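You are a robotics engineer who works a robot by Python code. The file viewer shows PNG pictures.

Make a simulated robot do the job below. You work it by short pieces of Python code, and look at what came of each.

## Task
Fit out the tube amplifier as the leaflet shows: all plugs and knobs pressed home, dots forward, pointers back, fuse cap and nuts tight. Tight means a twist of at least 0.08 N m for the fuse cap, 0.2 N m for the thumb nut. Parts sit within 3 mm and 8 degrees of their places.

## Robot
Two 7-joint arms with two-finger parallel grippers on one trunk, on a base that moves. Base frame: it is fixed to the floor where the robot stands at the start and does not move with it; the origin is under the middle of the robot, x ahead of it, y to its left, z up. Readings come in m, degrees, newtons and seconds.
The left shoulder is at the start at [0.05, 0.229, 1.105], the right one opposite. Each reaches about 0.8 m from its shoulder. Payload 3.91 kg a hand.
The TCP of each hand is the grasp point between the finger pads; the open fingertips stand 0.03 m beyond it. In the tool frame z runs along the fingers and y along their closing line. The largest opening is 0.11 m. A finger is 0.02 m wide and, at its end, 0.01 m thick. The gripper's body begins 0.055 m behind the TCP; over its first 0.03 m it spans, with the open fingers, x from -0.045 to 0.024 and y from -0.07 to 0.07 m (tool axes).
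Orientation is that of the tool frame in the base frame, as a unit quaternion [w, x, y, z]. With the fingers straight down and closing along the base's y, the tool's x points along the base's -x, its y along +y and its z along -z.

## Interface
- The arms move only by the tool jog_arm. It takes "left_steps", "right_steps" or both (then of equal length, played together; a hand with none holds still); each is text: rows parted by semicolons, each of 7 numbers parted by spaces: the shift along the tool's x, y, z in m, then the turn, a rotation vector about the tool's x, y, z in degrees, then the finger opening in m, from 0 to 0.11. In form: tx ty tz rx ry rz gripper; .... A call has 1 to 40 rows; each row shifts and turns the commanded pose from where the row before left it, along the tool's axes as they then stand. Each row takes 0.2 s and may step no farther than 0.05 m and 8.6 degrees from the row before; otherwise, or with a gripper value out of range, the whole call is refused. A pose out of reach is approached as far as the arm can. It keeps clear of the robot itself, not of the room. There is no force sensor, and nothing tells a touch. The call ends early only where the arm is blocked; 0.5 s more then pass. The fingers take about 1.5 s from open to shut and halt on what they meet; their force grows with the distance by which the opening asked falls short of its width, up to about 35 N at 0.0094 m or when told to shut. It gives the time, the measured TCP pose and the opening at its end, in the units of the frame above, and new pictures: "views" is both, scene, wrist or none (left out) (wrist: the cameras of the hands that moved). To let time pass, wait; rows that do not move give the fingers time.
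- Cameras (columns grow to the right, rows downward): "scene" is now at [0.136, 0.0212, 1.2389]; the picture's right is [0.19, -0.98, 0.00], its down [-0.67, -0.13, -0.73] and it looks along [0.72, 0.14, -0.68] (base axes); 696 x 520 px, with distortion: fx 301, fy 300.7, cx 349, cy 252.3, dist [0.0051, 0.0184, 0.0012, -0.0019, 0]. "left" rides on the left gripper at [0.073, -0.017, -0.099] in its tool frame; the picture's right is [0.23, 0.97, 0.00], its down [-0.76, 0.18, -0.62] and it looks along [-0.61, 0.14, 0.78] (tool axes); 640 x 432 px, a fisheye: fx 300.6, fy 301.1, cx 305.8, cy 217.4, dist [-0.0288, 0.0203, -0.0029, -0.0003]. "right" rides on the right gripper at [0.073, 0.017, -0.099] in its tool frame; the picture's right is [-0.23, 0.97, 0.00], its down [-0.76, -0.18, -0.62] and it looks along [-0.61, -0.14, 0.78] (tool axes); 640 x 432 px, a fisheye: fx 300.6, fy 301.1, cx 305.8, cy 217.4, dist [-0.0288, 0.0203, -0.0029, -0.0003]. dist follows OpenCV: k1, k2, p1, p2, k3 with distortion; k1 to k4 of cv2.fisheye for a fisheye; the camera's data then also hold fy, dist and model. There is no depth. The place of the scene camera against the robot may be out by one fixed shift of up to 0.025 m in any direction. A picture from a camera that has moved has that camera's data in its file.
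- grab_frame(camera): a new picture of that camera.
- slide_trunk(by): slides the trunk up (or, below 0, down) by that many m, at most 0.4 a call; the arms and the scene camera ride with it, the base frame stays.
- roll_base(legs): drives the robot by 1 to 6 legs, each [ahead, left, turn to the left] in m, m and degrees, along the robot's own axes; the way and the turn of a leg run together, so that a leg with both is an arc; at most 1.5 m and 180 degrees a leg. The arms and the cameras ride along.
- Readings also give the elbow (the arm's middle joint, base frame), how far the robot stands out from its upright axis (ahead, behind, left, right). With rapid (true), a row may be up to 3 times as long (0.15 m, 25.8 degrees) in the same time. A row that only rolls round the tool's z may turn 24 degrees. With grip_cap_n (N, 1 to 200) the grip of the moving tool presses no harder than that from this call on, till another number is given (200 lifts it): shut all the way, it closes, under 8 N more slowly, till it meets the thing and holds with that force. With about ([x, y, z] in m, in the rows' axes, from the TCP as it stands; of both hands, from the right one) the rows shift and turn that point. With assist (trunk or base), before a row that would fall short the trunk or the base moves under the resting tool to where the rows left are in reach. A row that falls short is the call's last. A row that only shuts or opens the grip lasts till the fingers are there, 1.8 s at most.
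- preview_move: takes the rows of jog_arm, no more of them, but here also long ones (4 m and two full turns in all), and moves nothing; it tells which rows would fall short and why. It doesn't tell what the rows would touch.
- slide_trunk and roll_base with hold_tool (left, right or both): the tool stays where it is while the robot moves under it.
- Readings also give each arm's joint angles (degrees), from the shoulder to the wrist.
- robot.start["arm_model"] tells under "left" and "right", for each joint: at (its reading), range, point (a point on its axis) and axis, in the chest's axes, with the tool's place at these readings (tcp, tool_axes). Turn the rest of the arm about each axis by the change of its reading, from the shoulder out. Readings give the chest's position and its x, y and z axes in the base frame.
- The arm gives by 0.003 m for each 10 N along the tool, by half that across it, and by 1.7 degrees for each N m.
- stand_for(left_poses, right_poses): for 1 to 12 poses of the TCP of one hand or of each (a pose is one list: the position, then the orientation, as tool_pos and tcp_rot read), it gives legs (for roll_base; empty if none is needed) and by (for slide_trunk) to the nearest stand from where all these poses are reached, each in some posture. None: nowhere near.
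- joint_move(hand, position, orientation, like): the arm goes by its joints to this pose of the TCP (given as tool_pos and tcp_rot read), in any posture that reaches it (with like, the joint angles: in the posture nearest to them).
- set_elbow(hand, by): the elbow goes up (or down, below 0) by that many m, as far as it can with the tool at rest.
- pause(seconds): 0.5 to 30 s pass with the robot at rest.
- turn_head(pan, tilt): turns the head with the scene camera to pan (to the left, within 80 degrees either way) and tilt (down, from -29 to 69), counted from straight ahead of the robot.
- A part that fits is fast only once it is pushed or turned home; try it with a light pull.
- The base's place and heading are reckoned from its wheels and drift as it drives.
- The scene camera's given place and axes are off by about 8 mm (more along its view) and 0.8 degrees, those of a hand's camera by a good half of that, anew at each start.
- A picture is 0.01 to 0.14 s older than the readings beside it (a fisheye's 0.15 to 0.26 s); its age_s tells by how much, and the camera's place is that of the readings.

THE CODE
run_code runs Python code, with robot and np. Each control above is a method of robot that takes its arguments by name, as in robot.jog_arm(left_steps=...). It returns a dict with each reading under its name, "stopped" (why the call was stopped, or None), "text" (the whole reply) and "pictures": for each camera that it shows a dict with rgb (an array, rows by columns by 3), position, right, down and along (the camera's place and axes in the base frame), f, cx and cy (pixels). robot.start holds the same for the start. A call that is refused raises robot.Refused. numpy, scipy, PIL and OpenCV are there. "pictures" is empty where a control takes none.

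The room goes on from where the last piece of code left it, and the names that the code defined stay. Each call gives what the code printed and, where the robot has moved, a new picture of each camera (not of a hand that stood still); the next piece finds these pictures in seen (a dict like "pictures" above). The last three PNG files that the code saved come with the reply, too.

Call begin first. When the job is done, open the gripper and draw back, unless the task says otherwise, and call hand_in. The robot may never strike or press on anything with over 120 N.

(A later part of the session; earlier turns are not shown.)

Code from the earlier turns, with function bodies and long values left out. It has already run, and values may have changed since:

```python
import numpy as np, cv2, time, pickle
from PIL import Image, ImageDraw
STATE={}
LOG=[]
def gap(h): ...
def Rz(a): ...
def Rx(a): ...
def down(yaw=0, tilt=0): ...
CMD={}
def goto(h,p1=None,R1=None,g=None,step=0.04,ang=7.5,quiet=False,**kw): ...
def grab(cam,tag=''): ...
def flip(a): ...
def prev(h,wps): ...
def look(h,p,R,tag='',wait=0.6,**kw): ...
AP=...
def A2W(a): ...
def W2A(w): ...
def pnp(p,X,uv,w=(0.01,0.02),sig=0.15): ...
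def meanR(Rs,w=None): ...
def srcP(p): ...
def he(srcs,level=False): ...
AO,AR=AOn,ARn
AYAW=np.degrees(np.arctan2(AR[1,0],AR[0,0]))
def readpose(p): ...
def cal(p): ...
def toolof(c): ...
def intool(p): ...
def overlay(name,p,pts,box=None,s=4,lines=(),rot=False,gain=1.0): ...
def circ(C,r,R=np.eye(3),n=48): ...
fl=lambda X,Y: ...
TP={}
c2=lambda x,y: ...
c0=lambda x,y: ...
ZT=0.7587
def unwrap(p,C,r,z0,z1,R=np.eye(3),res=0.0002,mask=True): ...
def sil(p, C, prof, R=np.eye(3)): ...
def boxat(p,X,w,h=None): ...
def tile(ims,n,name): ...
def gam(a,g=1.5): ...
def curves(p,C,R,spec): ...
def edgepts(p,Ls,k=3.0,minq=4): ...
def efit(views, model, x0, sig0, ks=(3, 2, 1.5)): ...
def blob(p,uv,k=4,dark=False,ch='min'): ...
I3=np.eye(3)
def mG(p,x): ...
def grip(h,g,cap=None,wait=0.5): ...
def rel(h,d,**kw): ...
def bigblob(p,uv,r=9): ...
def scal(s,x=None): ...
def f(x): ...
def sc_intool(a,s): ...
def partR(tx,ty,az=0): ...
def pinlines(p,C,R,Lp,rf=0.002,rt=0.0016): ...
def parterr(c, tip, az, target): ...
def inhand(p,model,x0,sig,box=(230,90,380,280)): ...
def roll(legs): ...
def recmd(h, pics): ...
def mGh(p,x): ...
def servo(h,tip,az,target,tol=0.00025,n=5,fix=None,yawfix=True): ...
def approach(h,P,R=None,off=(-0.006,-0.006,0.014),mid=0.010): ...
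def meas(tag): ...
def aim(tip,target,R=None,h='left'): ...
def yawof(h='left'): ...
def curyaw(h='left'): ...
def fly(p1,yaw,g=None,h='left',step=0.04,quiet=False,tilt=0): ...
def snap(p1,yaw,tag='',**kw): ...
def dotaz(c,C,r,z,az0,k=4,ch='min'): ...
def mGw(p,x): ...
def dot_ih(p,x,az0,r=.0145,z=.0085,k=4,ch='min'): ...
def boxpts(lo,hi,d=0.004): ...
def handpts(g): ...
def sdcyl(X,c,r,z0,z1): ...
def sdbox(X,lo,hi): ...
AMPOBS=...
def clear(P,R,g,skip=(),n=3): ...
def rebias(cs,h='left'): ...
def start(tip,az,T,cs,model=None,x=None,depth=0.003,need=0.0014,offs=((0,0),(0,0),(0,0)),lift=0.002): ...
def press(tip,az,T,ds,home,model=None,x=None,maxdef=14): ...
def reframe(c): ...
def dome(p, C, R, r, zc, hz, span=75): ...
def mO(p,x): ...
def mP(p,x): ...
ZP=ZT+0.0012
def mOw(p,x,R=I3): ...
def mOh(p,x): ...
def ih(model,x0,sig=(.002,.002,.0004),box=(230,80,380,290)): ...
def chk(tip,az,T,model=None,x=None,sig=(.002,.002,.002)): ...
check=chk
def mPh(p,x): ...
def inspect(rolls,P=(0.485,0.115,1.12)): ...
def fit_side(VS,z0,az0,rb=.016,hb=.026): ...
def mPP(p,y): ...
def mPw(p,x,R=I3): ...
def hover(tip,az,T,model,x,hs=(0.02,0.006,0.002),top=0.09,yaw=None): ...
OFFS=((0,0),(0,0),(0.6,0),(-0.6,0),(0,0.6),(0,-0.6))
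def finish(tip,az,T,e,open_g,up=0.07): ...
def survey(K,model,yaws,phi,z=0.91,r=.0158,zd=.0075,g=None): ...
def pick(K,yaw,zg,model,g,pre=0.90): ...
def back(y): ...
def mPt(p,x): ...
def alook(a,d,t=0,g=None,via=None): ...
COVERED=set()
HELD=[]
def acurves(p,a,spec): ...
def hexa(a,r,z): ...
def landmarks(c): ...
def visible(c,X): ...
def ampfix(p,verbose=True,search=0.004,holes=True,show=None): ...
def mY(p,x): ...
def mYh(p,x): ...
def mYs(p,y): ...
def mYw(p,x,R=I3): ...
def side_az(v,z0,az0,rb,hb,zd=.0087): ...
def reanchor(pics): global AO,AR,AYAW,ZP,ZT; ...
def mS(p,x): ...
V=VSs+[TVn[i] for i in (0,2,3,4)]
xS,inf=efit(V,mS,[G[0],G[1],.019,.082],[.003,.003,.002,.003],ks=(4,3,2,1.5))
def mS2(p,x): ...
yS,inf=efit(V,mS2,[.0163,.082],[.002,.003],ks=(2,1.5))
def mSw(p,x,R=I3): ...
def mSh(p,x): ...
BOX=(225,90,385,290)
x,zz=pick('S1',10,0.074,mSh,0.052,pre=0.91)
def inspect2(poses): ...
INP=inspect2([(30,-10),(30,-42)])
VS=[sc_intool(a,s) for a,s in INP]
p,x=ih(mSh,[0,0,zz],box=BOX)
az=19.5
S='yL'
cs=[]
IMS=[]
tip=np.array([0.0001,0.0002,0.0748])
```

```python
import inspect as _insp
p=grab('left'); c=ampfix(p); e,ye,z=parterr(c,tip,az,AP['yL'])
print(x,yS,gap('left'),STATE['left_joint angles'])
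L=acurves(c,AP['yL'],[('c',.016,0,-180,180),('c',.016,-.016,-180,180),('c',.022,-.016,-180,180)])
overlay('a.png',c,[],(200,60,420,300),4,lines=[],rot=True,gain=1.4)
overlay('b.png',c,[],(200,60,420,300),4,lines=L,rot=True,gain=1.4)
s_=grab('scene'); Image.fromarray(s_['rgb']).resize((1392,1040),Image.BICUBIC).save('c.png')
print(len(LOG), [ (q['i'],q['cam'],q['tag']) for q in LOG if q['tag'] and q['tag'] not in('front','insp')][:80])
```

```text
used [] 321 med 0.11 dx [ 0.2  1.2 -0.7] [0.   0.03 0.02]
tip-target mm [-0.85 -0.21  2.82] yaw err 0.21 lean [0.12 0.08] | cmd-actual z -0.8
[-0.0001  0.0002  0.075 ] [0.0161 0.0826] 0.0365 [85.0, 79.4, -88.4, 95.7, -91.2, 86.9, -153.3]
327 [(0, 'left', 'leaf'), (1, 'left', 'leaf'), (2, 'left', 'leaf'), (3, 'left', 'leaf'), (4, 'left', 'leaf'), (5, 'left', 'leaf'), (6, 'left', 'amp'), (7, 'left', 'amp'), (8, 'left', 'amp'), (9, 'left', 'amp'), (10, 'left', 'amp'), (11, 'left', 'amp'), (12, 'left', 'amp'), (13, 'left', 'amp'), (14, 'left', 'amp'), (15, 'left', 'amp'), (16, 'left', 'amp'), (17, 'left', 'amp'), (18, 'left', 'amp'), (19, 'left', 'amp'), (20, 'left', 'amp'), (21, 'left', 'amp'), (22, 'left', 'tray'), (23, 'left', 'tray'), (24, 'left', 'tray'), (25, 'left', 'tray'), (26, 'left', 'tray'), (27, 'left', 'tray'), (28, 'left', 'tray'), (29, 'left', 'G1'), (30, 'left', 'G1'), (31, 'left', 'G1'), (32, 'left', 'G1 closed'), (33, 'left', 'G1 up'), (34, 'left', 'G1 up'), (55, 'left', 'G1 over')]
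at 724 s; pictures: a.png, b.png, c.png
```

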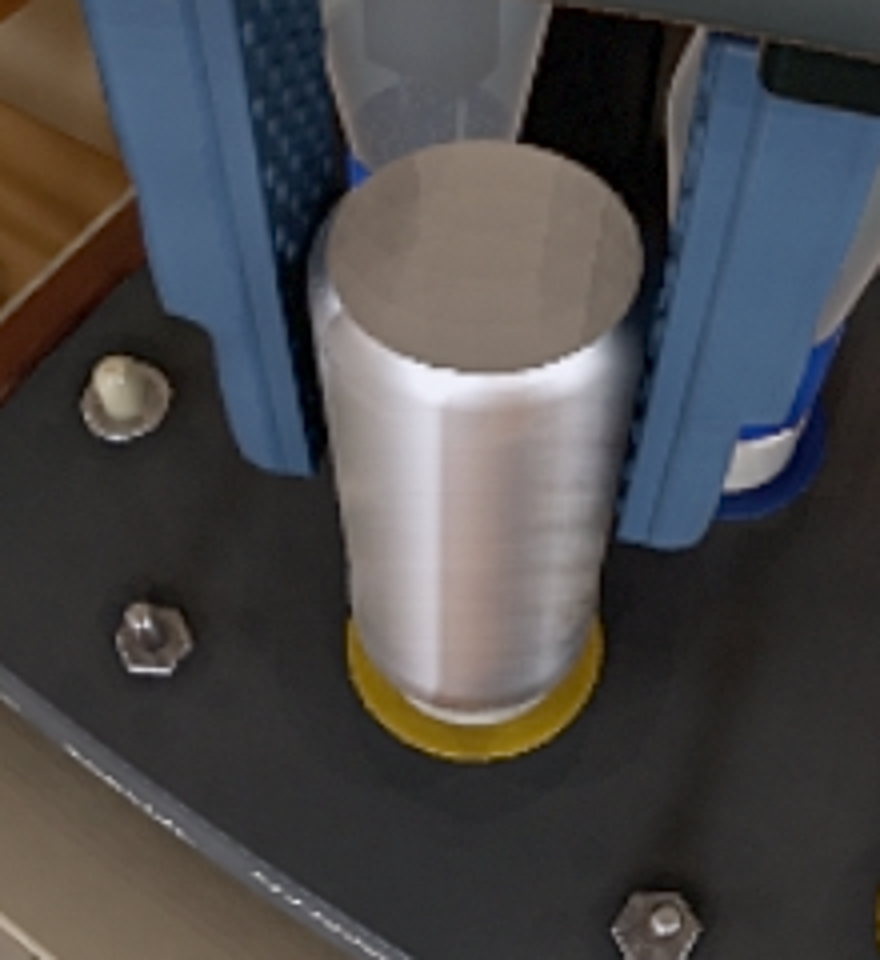

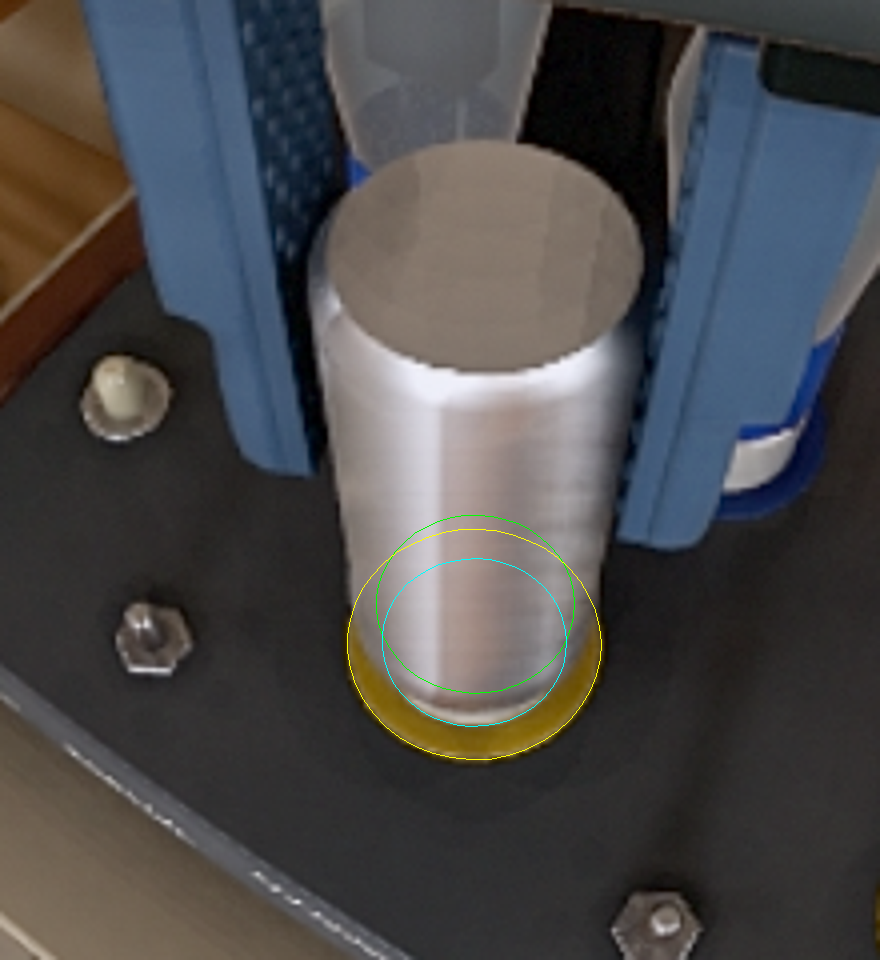

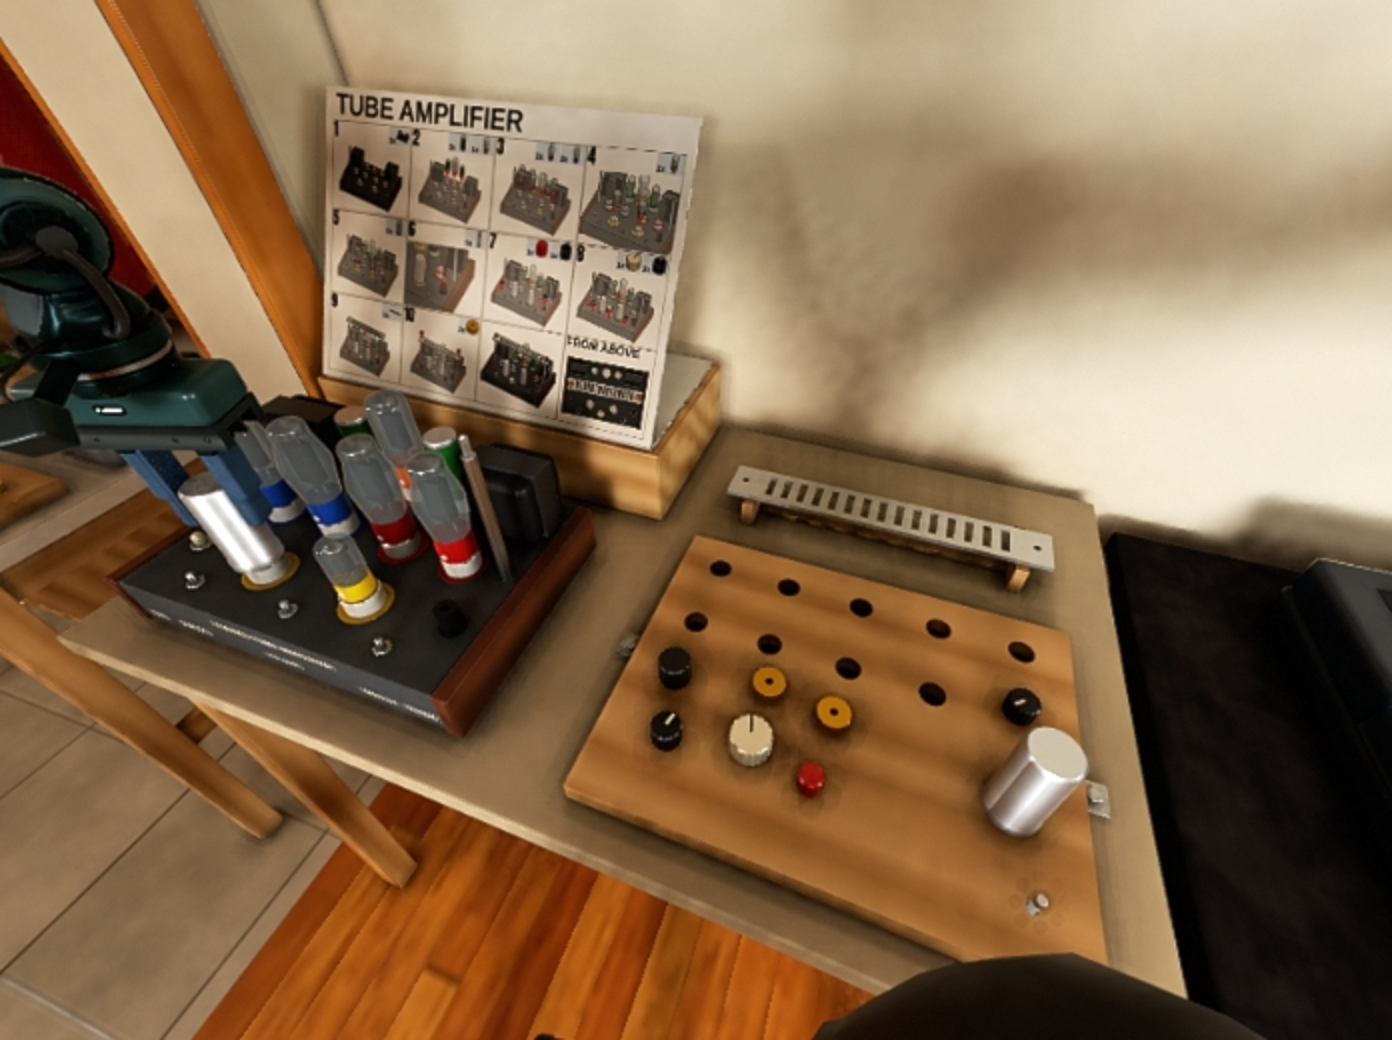

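```python
tile([flip(LOG[i]['rgb']) for i in range(6)],2,'a.png')
```

```text
at 724 s; pictures: a.png
```

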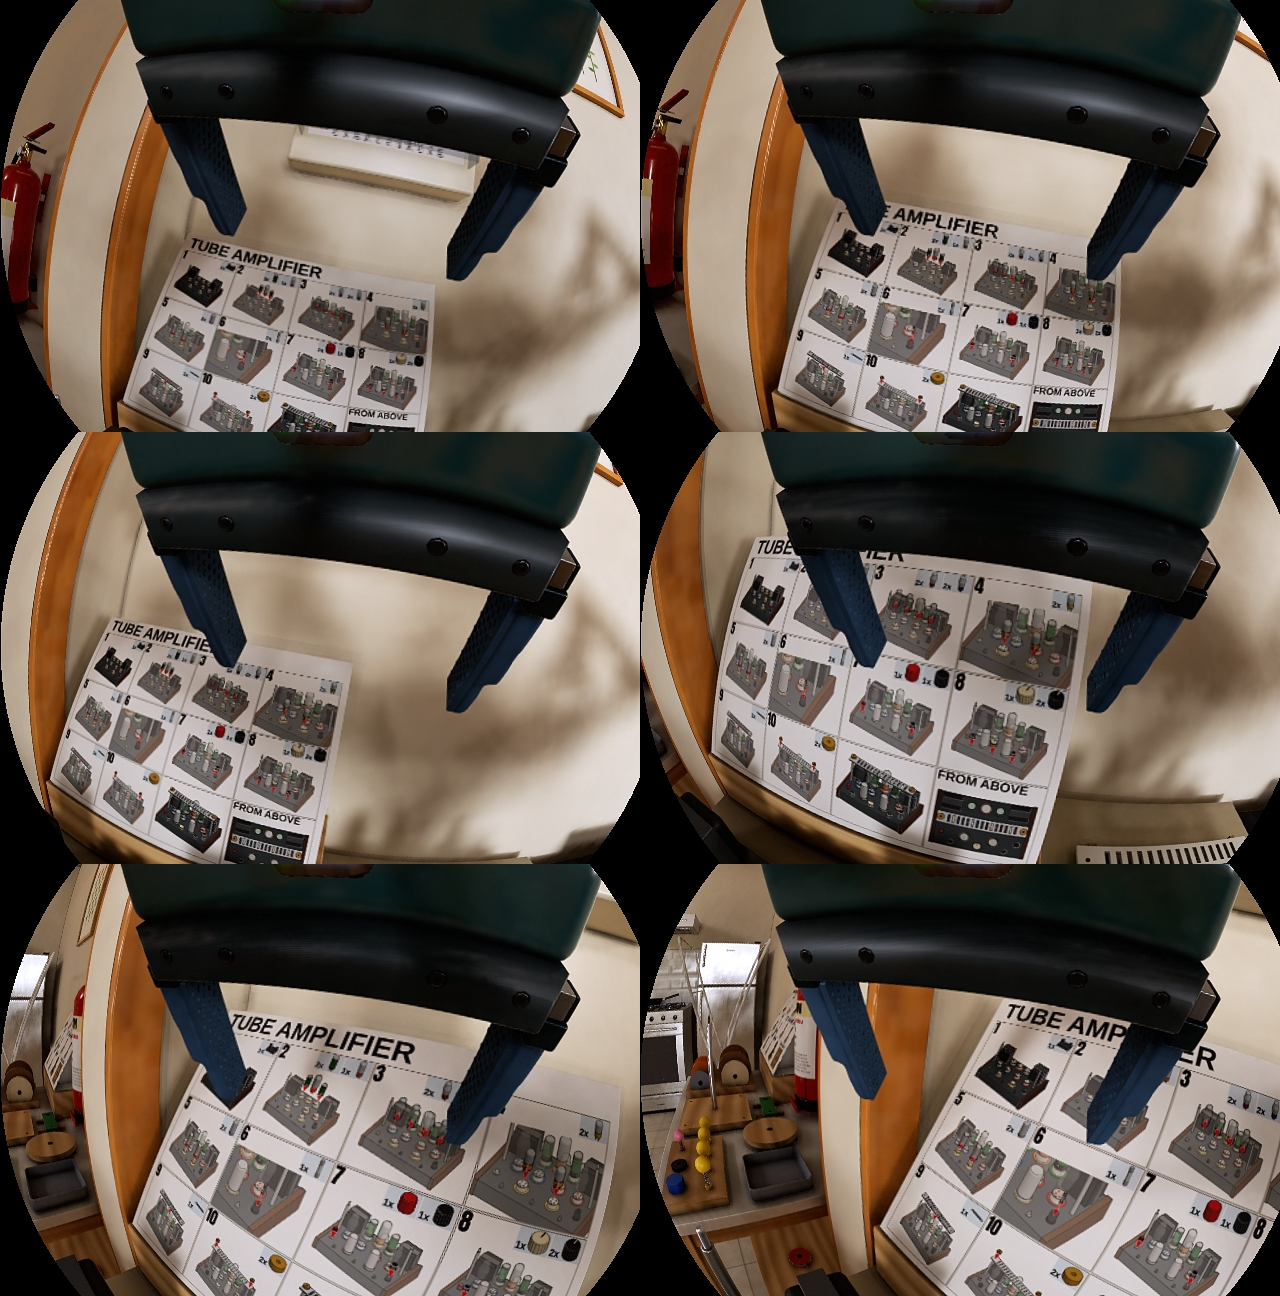

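```python
def cr(i,box,s):
    im=Image.fromarray(flip(LOG[i]['rgb'])).crop(box); return gam(np.asarray(im.resize((im.width*s,im.height*s),Image.BICUBIC)),1.3)
tile([cr(4,(200,265,310,375),6),cr(5,(345,270,455,380),6),cr(4,(305,325,425,430),6),cr(3,(190,310,290,410),6)],2,'a.png')
```

```text
at 724 s; pictures: a.png
```

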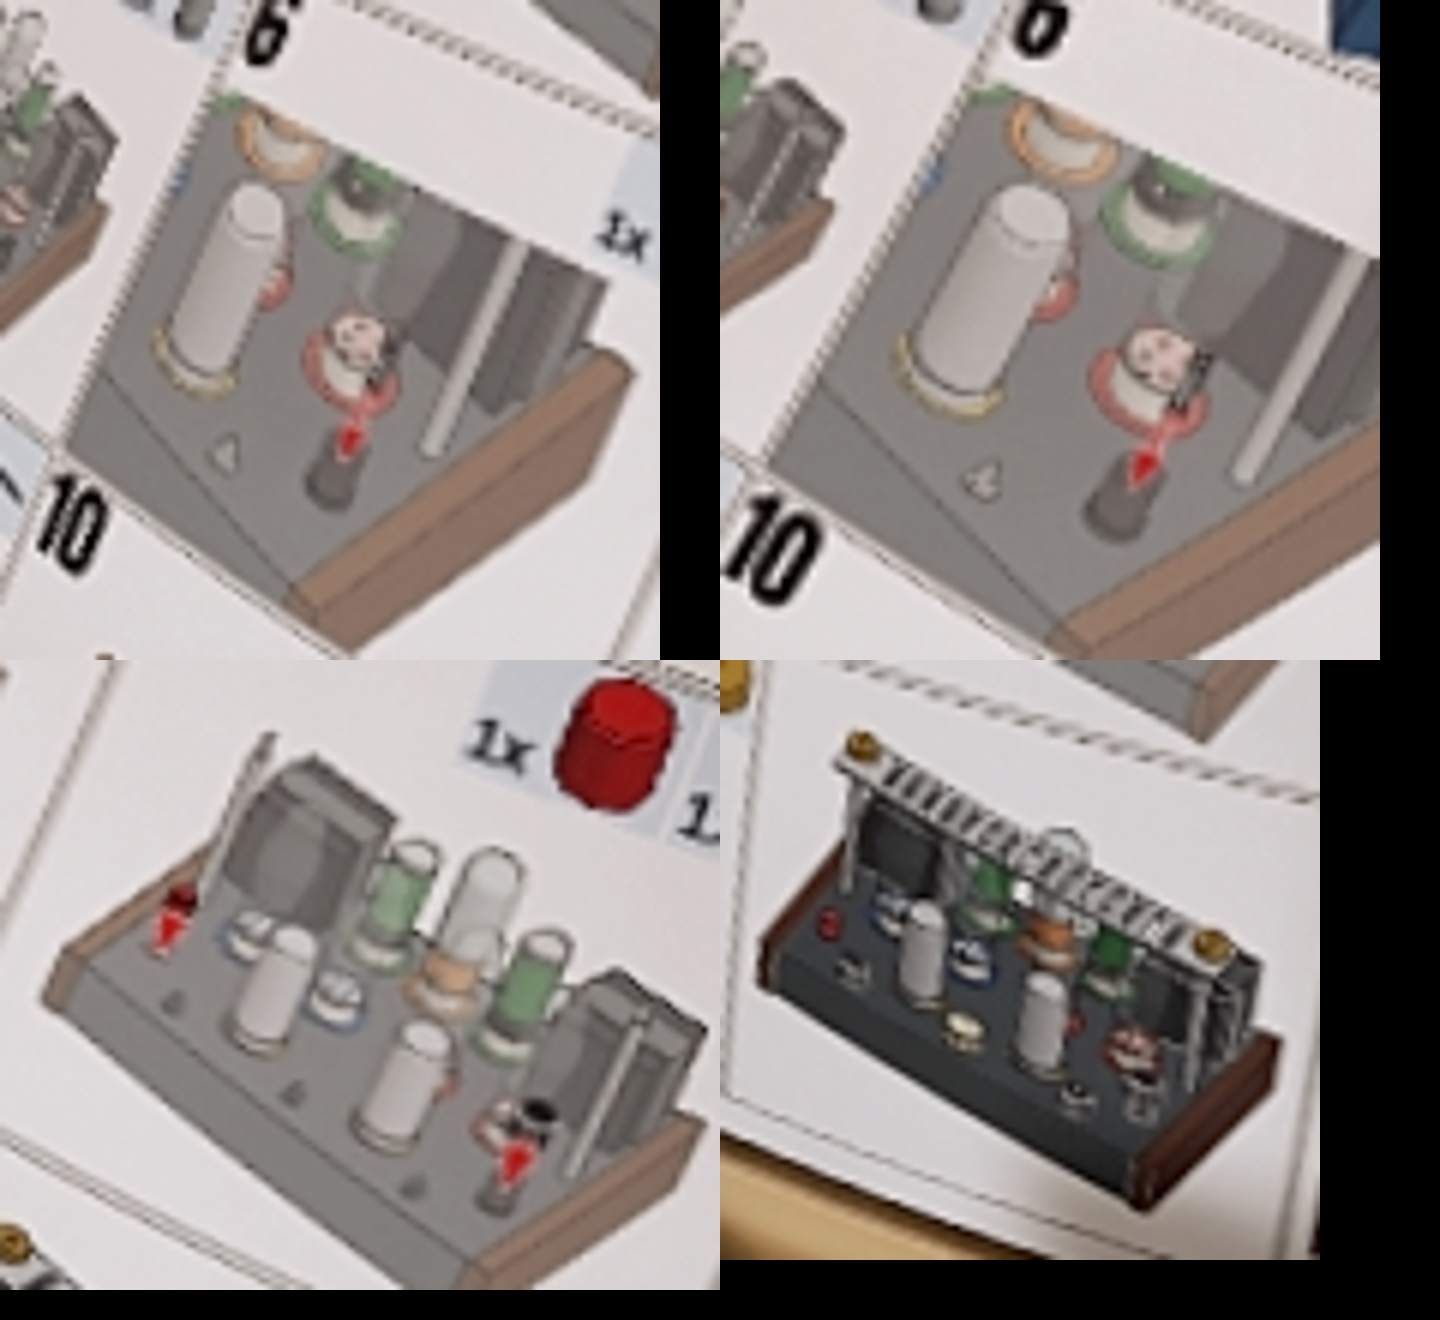

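```python
def cr(i,box,s,g=1.0):
    a=flip(LOG[i]['rgb'])[box[1]:box[3],box[0]:box[2]]
    a=cv2.resize(a,None,fx=s,fy=s,interpolation=cv2.INTER_LANCZOS4).astype(np.float32)
    a=np.clip((a-50)/(215-50),0,1)*255
    return a.astype(np.uint8)
tile([cr(4,(220,290,280,355),12),cr(5,(368,295,433,365),12)],2,'a.png')
```

```text
at 724 s; pictures: a.png
```

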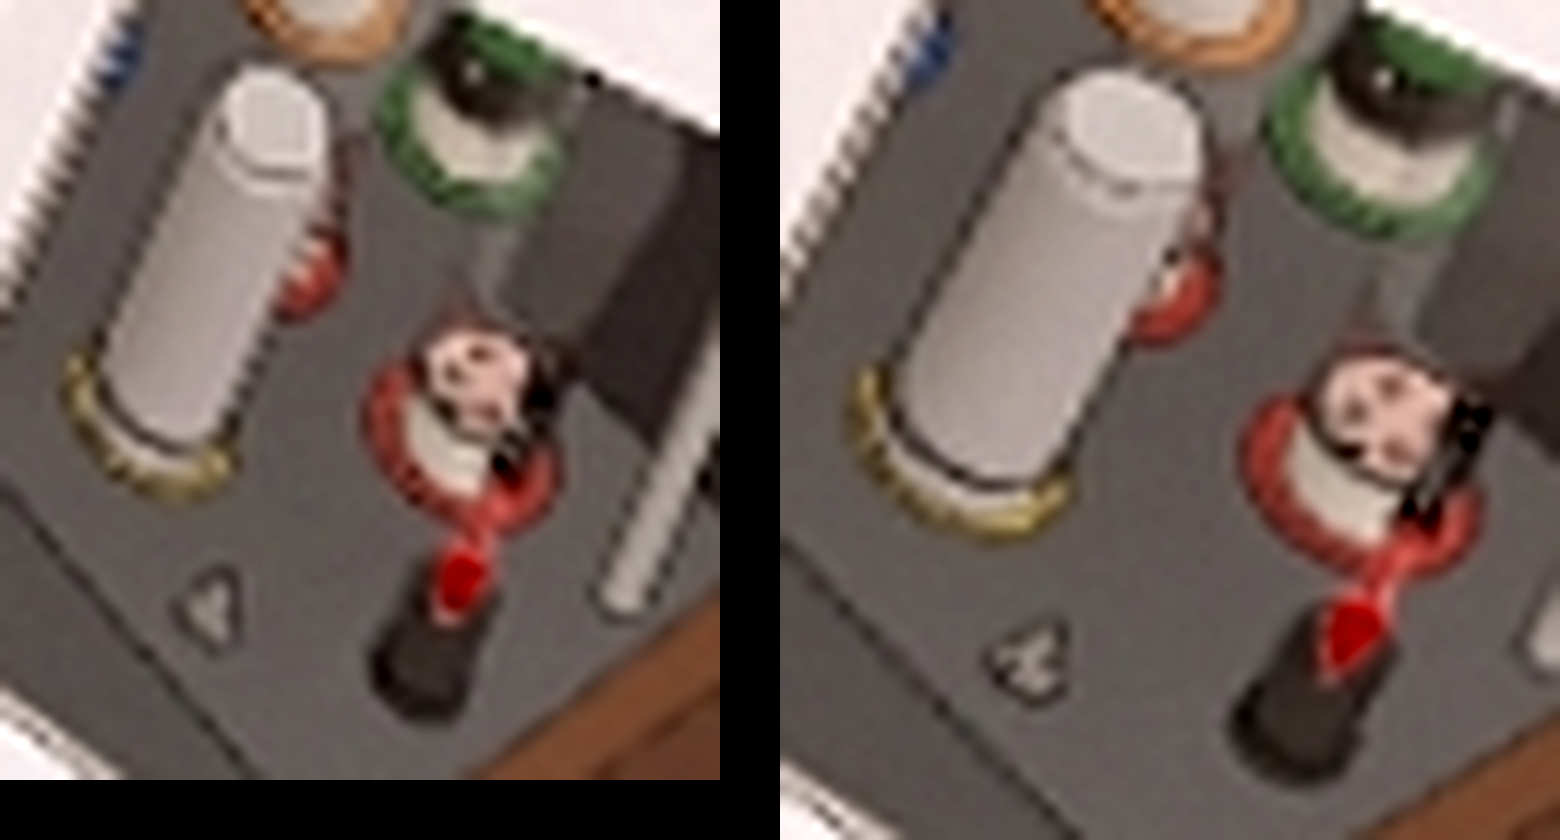

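```python
IMS.clear()
tip=np.array([0.0005,0.0003,0.0745]); T=AP['yL']
cs.append(c); rebias(cs)
goto('left',aim(tip,T+[0,0,0.001]),step=0.001,quiet=True,tol=14); p,c,e=check(tip,az,T)
e=press(tip,az,T,[3,5,7,9],4,mSh,x,maxdef=8)
tile(IMS,4,'a.png')
```

```text
rebias [-0.12  0.12  0.16]
tip-target mm [-0.27  0.1   1.96] yaw err 0.19 lean [0.11 0.07] | cmd-actual z -1.0
tip-target mm [-0.26 -0.3  -0.81] yaw err 0.21 lean [-0.05 -0.04] | cmd-actual z -2.2
   in hand [-0.09 -0.01 74.82]
tip-target mm [-0.25 -0.32 -0.88] yaw err 0.25 lean [-0.08 -0.14] | cmd-actual z -4.1
   in hand [-0.13  0.02 74.86]
tip-target mm [-0.24 -0.33 -0.93] yaw err 0.28 lean [-0.13 -0.21] | cmd-actual z -6.1
   in hand [-0.18  0.01 74.9 ]
tip-target mm [-0.15 -0.36 -0.93] yaw err 0.31 lean [-0.18 -0.33] | cmd-actual z -8.1
   in hand [-0.08 -0.02 74.82]
at 731 s; pictures: scene, left
```

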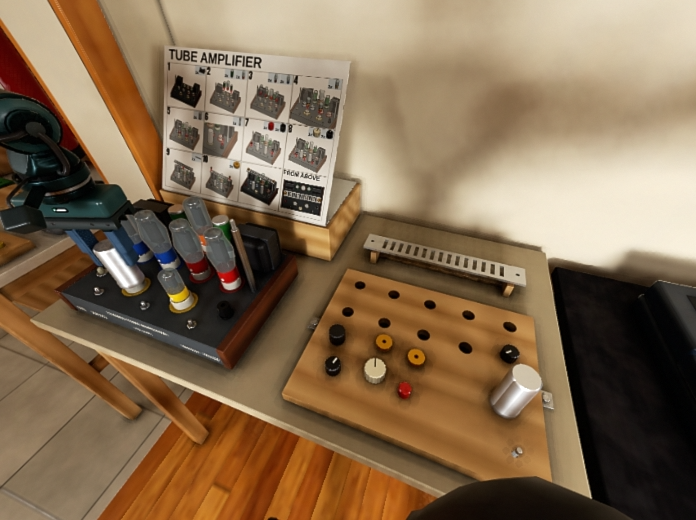

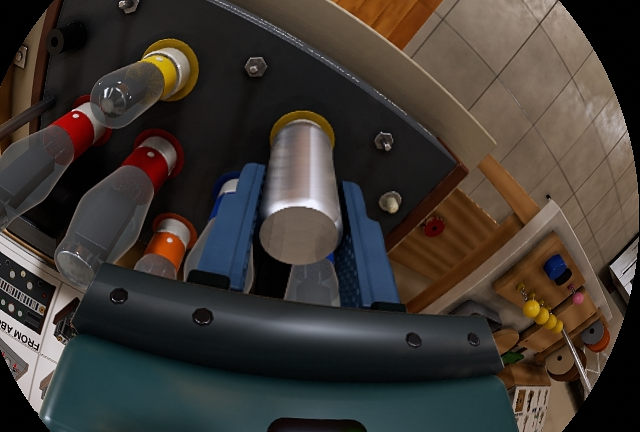

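```python
goto('left',aim(tip,T+[0,0,0.002]),step=0.002,quiet=True,tol=22); p,c,e=check(tip,az,T); cs.append(c)
for q in LOG:
    if q['cam']=='left' and 'cp' in q:
        P,R=readpose(q); dz=(P[2]-q['cp'][2])*1000
        if dz>4:
            a=W2A(P)*1000; d=np.degrees(AR.T@(-R[:,2]+q['cR'][:,2]))
            print(q['i'],a.round(0),'yaw %.0f'%np.degrees(np.arctan2(-R[0,1],R[1,1])),'dz %.1f'%dz,'lean',d[:2].round(2),'lat',(AR.T@(P-q['cp'])*1000)[:2].round(1))
```

```text
tip-target mm [-0.66 -0.51  1.99] yaw err 0.19 lean [0.16 0.08] | cmd-actual z 0.0
1 [ 41.  -9. 300.] yaw -15 dz 43.9 lean [-11.56   0.78] lat [-102.8  -70.4]
2 [  51. -199.  312.] yaw -14 dz 55.6 lean [-11.62   0.67] lat [-103.8  -70. ]
92 [67. 49. 70.] yaw 39 dz 4.4 lean [-0.01 -0.08] lat [-0.7 -0.8]
93 [68. 48. 69.] yaw 39 dz 6.4 lean [-0.14 -0.1 ] lat [-0.2 -1.6]
94 [68. 49. 67.] yaw 39 dz 8.0 lean [-0.23 -0.24] lat [ 0.2 -0.9]
95 [68. 49. 64.] yaw 39 dz 6.2 lean [-0.28 -0.4 ] lat [-0.3 -0.8]
96 [68. 49. 63.] yaw 39 dz 9.0 lean [-0.3  -0.38] lat [-0.3 -0.8]
120 [ 67. -52.  68.] yaw 38 dz 6.4 lean [ 0.1  -0.37] lat [ 0.2 -0.9]
121 [ 67. -51.  65.] yaw 38 dz 9.2 lean [ 0.04 -0.25] lat [-0.3 -0.2]
122 [ 66. -50.  61.] yaw 38 dz 6.6 lean [-0.02 -0.09] lat [-0.8  0.7]
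123 [ 66. -50.  61.] yaw 38 dz 7.4 lean [-0.02 -0.07] lat [-0.8  0.7]
143 [67. -0. 89.] yaw 15 dz 4.9 lean [ 0.03 -0.  ] lat [-0.1  0.4]
144 [67. -0. 89.] yaw 15 dz 8.9 lean [ 0.01 -0.02] lat [-0.1  0.4]
170 [ -0. 102.  74.] yaw -86 dz 6.2 lean [-0.21 -0.16] lat [ 0.4 -0.4]
171 [ -0. 102.  74.] yaw -86 dz 8.2 lean [-0.23 -0.17] lat [ 0.3 -0.4]
192 [   0. -102.   75.] yaw 65 dz 6.9 lean [-0.31 -0.11] lat [0.3 0.2]
193 [   0. -102.   75.] yaw 65 dz 8.9 lean [-0.25 -0.17] lat [0.3 0.2]
208 [ 0. 36. 74.] yaw 30 dz 6.2 lean [-0.48  0.11] lat [0.3 0.9]
209 [-0. 36. 74.] yaw 30 dz 8.1 lean [-0.62 -0.04] lat [0.1 0.5]
242 [ -0. -35.  76.] yaw 48 dz 5.3 lean [ 0.06 -0.24] lat [ 0.5 -0.2]
243 [ -0. -35.  76.] yaw 48 dz 8.3 lean [ 0.04 -0.23] lat [ 0.5 -0.3]
244 [  0. -35.  76.] yaw 48 dz 10.3 lean [ 0.01 -0.25] lat [ 0.5 -0.3]
270 [-63.  52.  60.] yaw 9 dz 5.1 lean [-0.    0.26] lat [0.3 0.4]
271 [-64.  52.  60.] yaw 9 dz 8.1 lean [-0.05  0.15] lat [0.3 0.4]
292 [-63. -51.  59.] yaw 45 dz 5.7 lean [-0.07  0.1 ] lat [ 0.1 -0.5]
293 [-63. -51.  59.] yaw 45 dz 8.7 lean [-0.09  0.07] lat [-0.  -0.6]
329 [-64.  51.  74.] yaw 10 dz 4.6 lean [-0.16 -0.19] lat [-0.1 -0.7]
330 [-64.  51.  74.] yaw 10 dz 6.6 lean [-0.21 -0.3 ] lat [-0.1 -0.8]
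331 [-64.  51.  74.] yaw 10 dz 8.6 lean [-0.21 -0.47] lat [-0.3 -1. ]
at 733 s; pictures: scene, left
```

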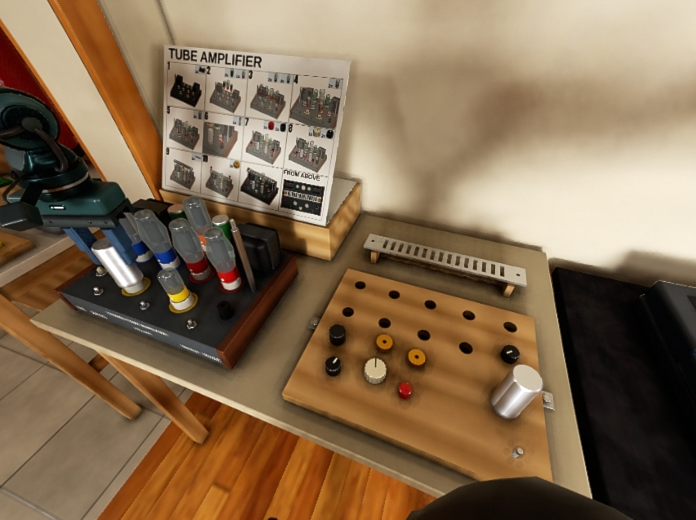

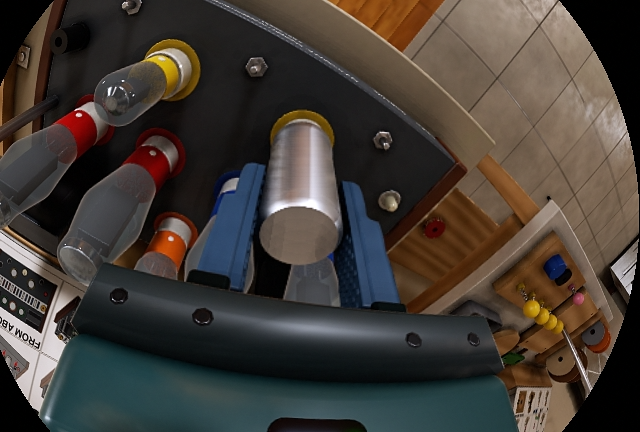

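```python
def probe(tip,az,T,o,cs,depth=0.006,need=0.002,lift=0.0012):
    o=np.r_[o,0]/1000; rebias(cs[-4:]) if False else None
    goto('left',aim(tip,T+o+[0,0,lift]),step=0.002,quiet=True,tol=14); p,c,e0=check(tip,az,T); cs.append(c); R0=toolof(c)[1]
    goto('left',aim(tip,T+o+[0,0,-depth]),step=0.001,quiet=True,tol=14); p,c,e=check(tip,az,T); R1=toolof(c)[1]
    d=np.degrees(AR.T@(-R1[:,2]+R0[:,2]))[:2]; print('  => at',(e*1000).round(2),'dlean',d.round(2))
    if e[2]<-need: return True,e
    goto('left',aim(tip,T+o+[0,0,lift]),step=0.002,quiet=True,tol=14)
    return False,e
rebias(cs)
for o in [(0.3,0.7),(0.5,1.1)]:
    ok,e=probe(tip,az,T,o,cs)
    if ok: break
print(ok)
```

```text
rebias [-0.05 -0.03 -0.  ]
tip-target mm [-0.03  0.86  1.99] yaw err 0.19 lean [0.15 0.09] | cmd-actual z -0.8
tip-target mm [ 0.05  0.64 -6.13] yaw err 0.18 lean [0.15 0.05] | cmd-actual z 0.1
  => at [ 0.05  0.64 -6.13] dlean [-0.01 -0.04]
True
at 736 s; pictures: scene, left
```

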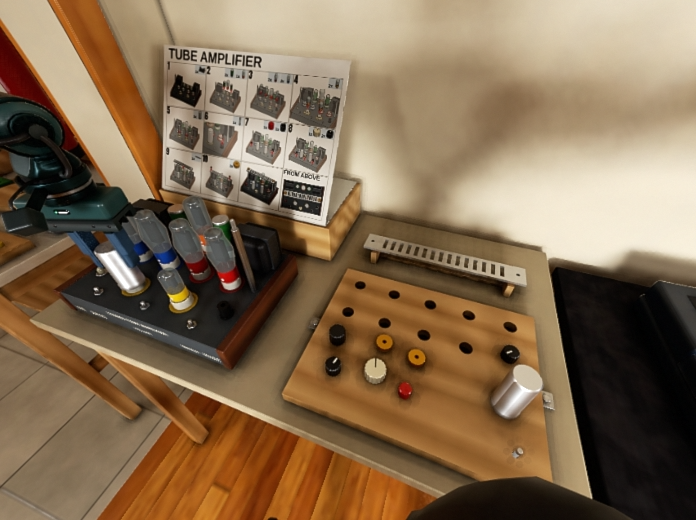

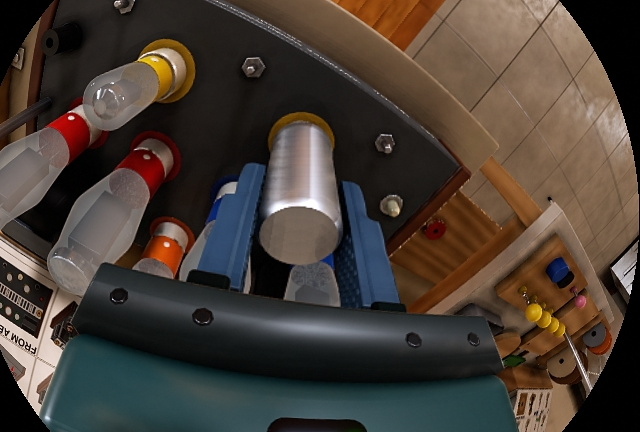

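```python
IMS.clear(); T=AP['yL']+np.array([0.0001,0.00065,0])
e=press(tip,az,T,[8,10,12,14,16,18,20,22],17,mSh,x,maxdef=7.5)
```

```text
tip-target mm [-0.15 -0.3  -7.49] yaw err 0.18 lean [0.08 0.11] | cmd-actual z -0.5
   in hand [-0.21  0.04 74.94]
tip-target mm [ -0.14  -0.33 -10.27] yaw err 0.17 lean [0.16 0.11] | cmd-actual z 0.3
   in hand [-0.11  0.04 74.81]
tip-target mm [ -0.06  -0.01 -12.25] yaw err 0.19 lean [0.09 0.08] | cmd-actual z 0.2
   in hand [-0.12  0.04 74.81]
tip-target mm [ -0.08  -0.04 -13.41] yaw err 0.19 lean [0.14 0.1 ] | cmd-actual z -0.6
   in hand [-0.1   0.01 74.79]
tip-target mm [ -0.11   0.07 -15.07] yaw err 0.20 lean [-0.11  0.11] | cmd-actual z -0.9
   in hand [-0.16  0.05 74.86]
tip-target mm [ -0.26  -0.32 -15.9 ] yaw err 0.19 lean [-0.2  0.1] | cmd-actual z -2.1
   in hand [-0.15  0.04 74.85]
tip-target mm [  0.42  -0.12 -16.6 ] yaw err 0.24 lean [-0.15  0.  ] | cmd-actual z -3.4
   in hand [-0.03  0.06 74.72]
tip-target mm [  0.43  -0.13 -16.6 ] yaw err 0.24 lean [-0.18 -0.01] | cmd-actual z -5.4
   in hand [-0.06  0.07 74.76]
at 745 s; pictures: scene, left
```

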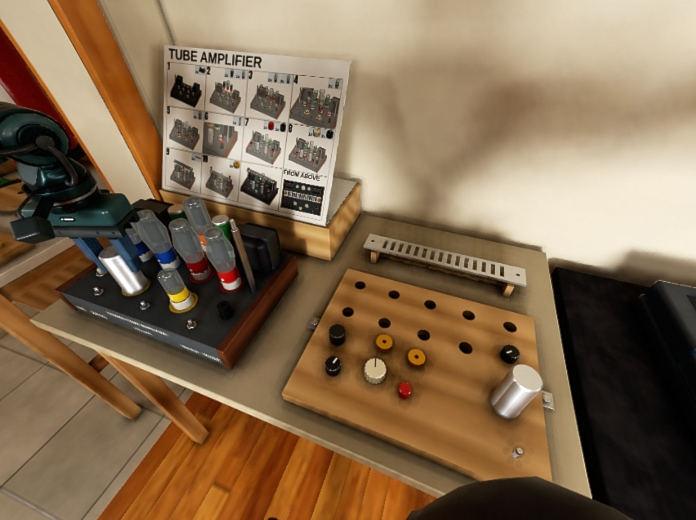

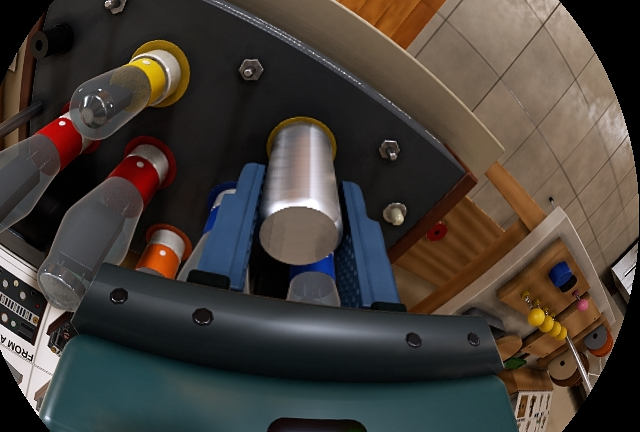

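```python
e=press(tip,az,T,[25],17.5,mSh,x,maxdef=9)
z=e[2]
goto('left',aim(tip,T+[0,0,z+0.0024]),step=0.002,quiet=True,tol=22); p,c,e2=check(tip,az,T,mSh,x); print('PULL moved %.2f'%((e2[2]-z)*1000))
```

```text
tip-target mm [  0.41  -0.21 -16.64] yaw err 0.24 lean [-0.07  0.03] | cmd-actual z -8.4
   in hand [-0.05  0.05 74.74]
tip-target mm [  0.46  -0.12 -16.66] yaw err 0.23 lean [-0.15  0.11] | cmd-actual z 2.4
   in hand [-0.11  0.04 74.79]
PULL moved -0.01
at 748 s; pictures: scene
```

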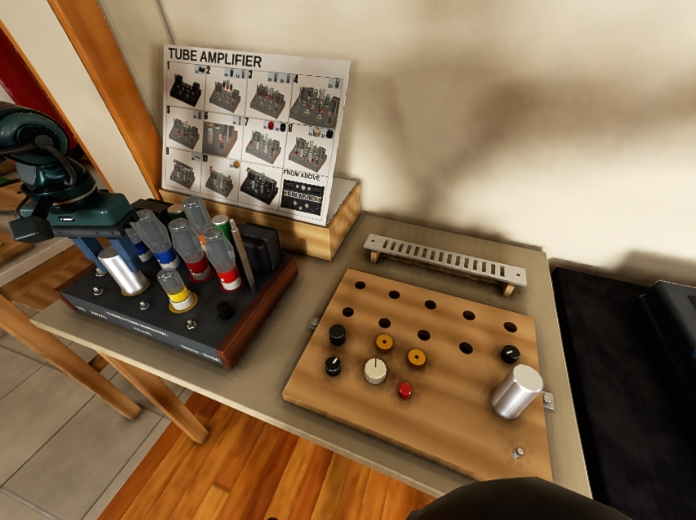

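```python
goto('left',aim(tip,T+[0,0,z-0.0003]),step=0.002,quiet=True,tol=22)
print(clear(*CMD['left'],0.048,skip=['yL']))
grip('left',0.048,wait=1.0); rel('left',[0,0,0.07],step=0.012,quiet=True)
print(AMPOBS['yL']); AMPOBS['yL']=(AP['yL'][:2],[(.0193,-.016,.067)]); HELD.clear()
rel('left',[0,0,1.05-CMD['left'][0][2]],quiet=True)
print(TP['S2'],STATE['left_joint angles'])
prev('left',[([0.58,0.1,1.05],down(10)),([TP['S2'][0],TP['S2'][1],0.95],down(10)),([TP['S2'][0],TP['S2'][1],0.83],down(10))])
```

```text
[(np.float64(7.6), 'body', 'b2'), (np.float64(16.6), 'body', 'r1'), (np.float64(17.0), 'body', 'b1')]
gap 0.0475
(array([-0.064,  0.052]), [(0.014, 0, 0.06)])
[ 0.5636 -0.1336  0.8413] [99.2, 75.0, -77.7, 90.4, -87.3, 110.9, -154.0]
every row is in reach
at 754 s; pictures: scene, left
```

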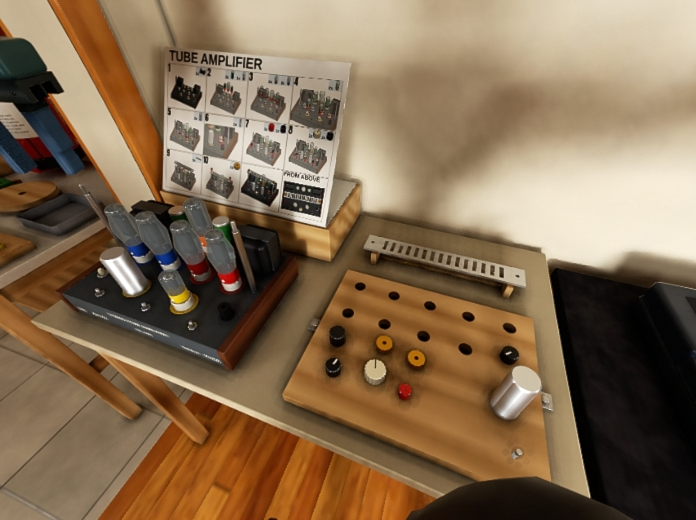

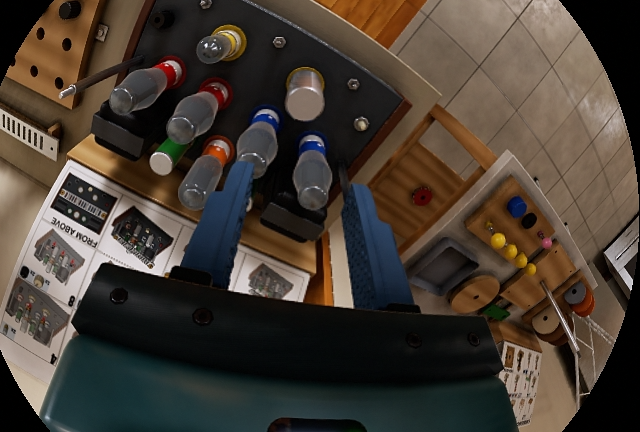

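```python
for d in (0,10,20,30,40): print(d,clear(A2W(AP['yR']+[0,0,0.057]),down(AYAW+d),0.048,skip=['yR']))
fly([0.57,0.15,1.05],10,g=0.06,quiet=True)
G=TP['S2']; V=[snap([G[0],G[1],0.93],y,quiet=True) for y in (10,-30)]
xs,inf=efit(V,mSw,[G[0],G[1],ZP],[.003,.003,.0004]); print((xs*1000).round(2),inf['med'],STATE['left_joint angles'])
for c in V: print((efit([c],mSw,xs,[.003,.003,.0002])[0]*1000).round(2))
tile([overlay(None,c,[],boxat(c,[xs[0],xs[1],ZT+.03],230),3,rot=True,gain=1.3,lines=mSw(c,xs)) for c in V],3,'a.png')
```

```text
0 [(np.float64(7.6), 'body', 'r2'), (np.float64(7.7), 'body', 'r1'), (np.float64(10.4), 'body', 'b2')]
10 [(np.float64(7.0), 'body', 'r2'), (np.float64(8.6), 'body', 'r1'), (np.float64(18.8), 'body', 'b2')]
20 [(np.float64(7.0), 'body', 'r2'), (np.float64(8.5), 'body', 'r1'), (np.float64(17.0), 'finger', 'r2')]
30 [(np.float64(7.0), 'body', 'r2'), (np.float64(7.5), 'body', 'r1'), (np.float64(13.1), 'finger', 'r2')]
40 [(np.float64(7.0), 'body', 'r1'), (np.float64(7.0), 'body', 'r2'), (np.float64(13.5), 'finger', 'r2')]
[ 563.24 -133.86  759.06] 0.32 [95.0, -11.8, -91.4, 81.7, -84.8, 88.5, -116.4]
[ 564.1  -133.61  757.49]
[ 562.97 -133.79  759.18]
at 762 s; pictures: scene, left, a.png
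```

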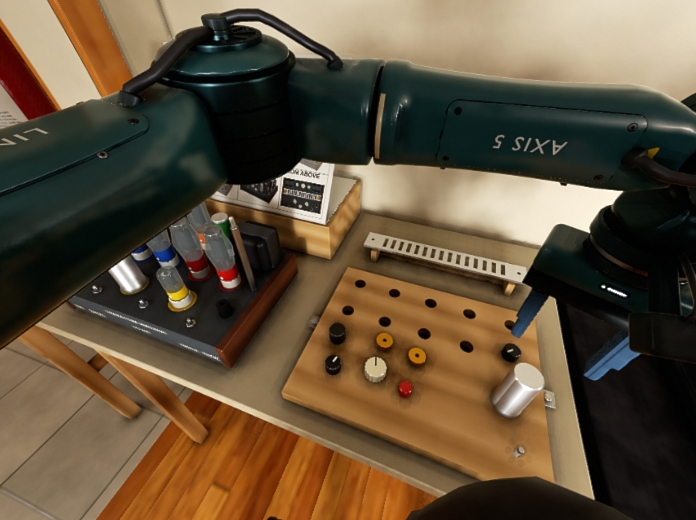

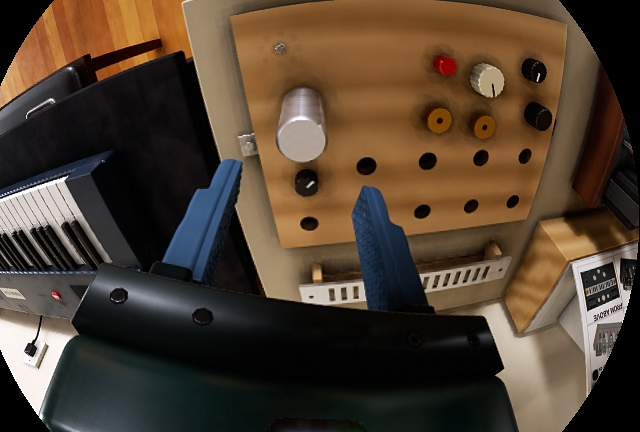

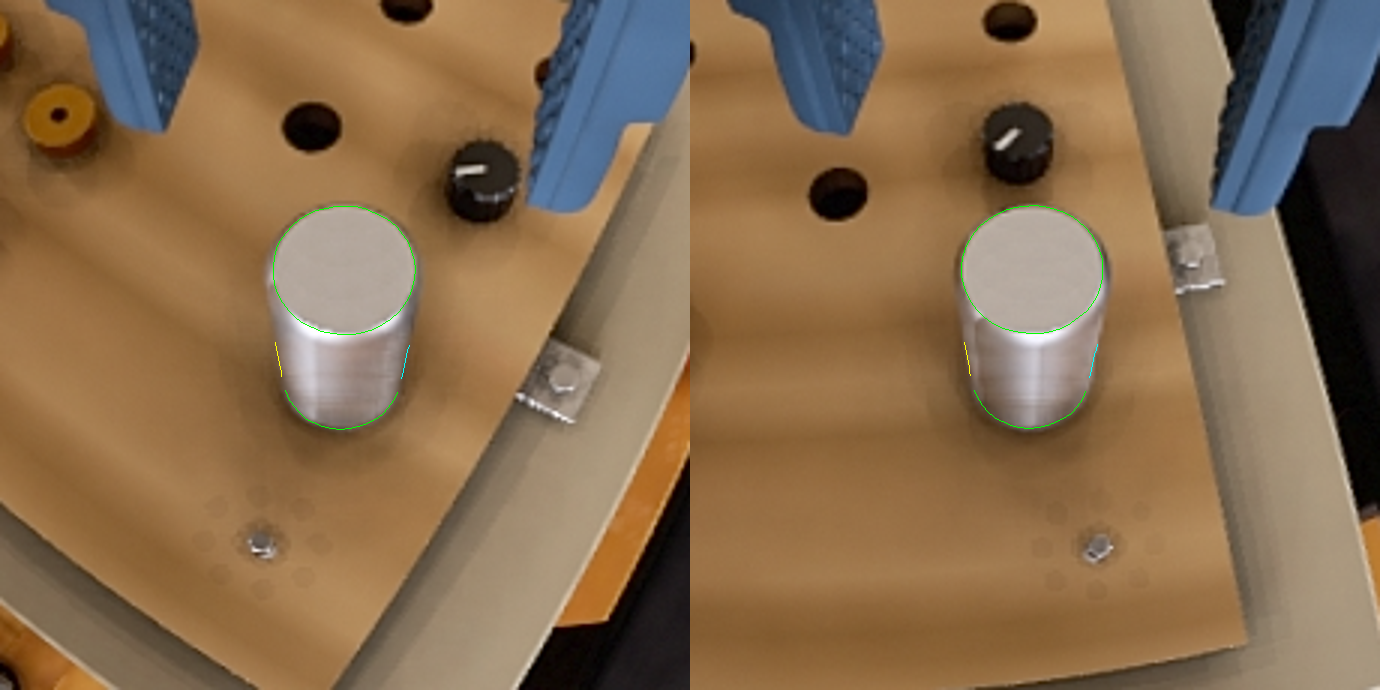

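```python
IMS.clear(); TP['S2'][:2]=xs[:2]
x,zz=pick('S2',-30,0.0745,mSh,0.052,pre=0.91)
p,x=ih(mSh,x,sig=(.002,.002,.002),box=BOX)
tile(IMS,5,'a.png')
```

```text
[(np.float64(45.7), 'finger', 'tray'), (np.float64(55.3), 'finger', 'K2'), (np.float64(83.7), 'finger', 'N2')]
in hand [-0.46  0.84 75.54] 0.35 gap 0.0525
z in tool 75.3
gap 0.0353
in hand [-0.31 -0.11 75.54] 0.35 gap 0.0353
in hand [-0.21 -0.22 75.43] 0.29 gap 0.0353
in hand [ 0.11 -0.21 75.18] 0.25 gap 0.0353
at 771 s; pictures: scene, left
```

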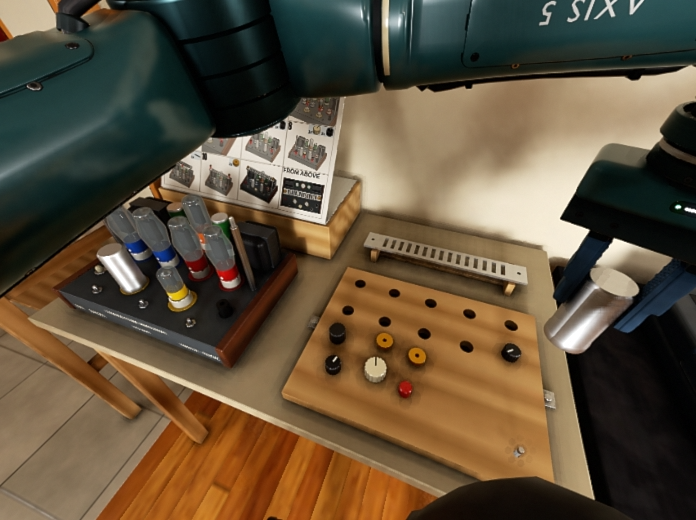

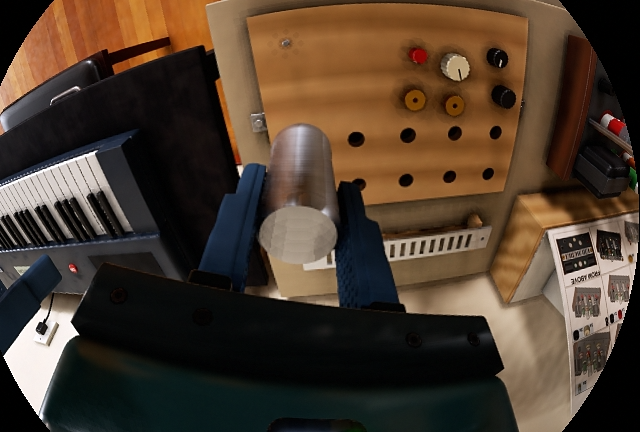

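```python
IMS.clear(); HELD[:]=[(.019,-.009,.0755)]
rel('left',[0,0,1.06-CMD['left'][0][2]],quiet=True)
fly([0.56,0.12,1.06],10,quiet=True)
S='yR'; T=AP[S].copy(); az=19.5; tip=x+np.array([0.0012,0,-0.0009])
cs=hover(tip,az,T,mSh,x,hs=(0.075,0.066),top=0.10)
p,x=ih(mSh,x,sig=(.002,.002,.002),box=BOX)
tile(IMS,5,'a.png')
```

```text
tip-target mm [ 0.06 -0.78 76.9 ] yaw err -0.27 lean [-0.14  0.12] | cmd-actual z -1.9
tip-target mm [ 0.01 -1.21 66.94] yaw err -0.30 lean [-0.16  0.09] | cmd-actual z -0.9
   in hand [ 0.09 -0.21 75.06]
used [] 262 med 0.09 dx [ 0.4  0.9 -0.5] [-0.04 -0.07 -0.03]
[93.0, 74.7, -86.6, 110.7, -87.0, 95.4, -133.9] 0.0942256615750062
in hand [ 0.13 -0.23 74.99] 0.38 gap 0.0353
at 780 s; pictures: scene, left, a.png
```

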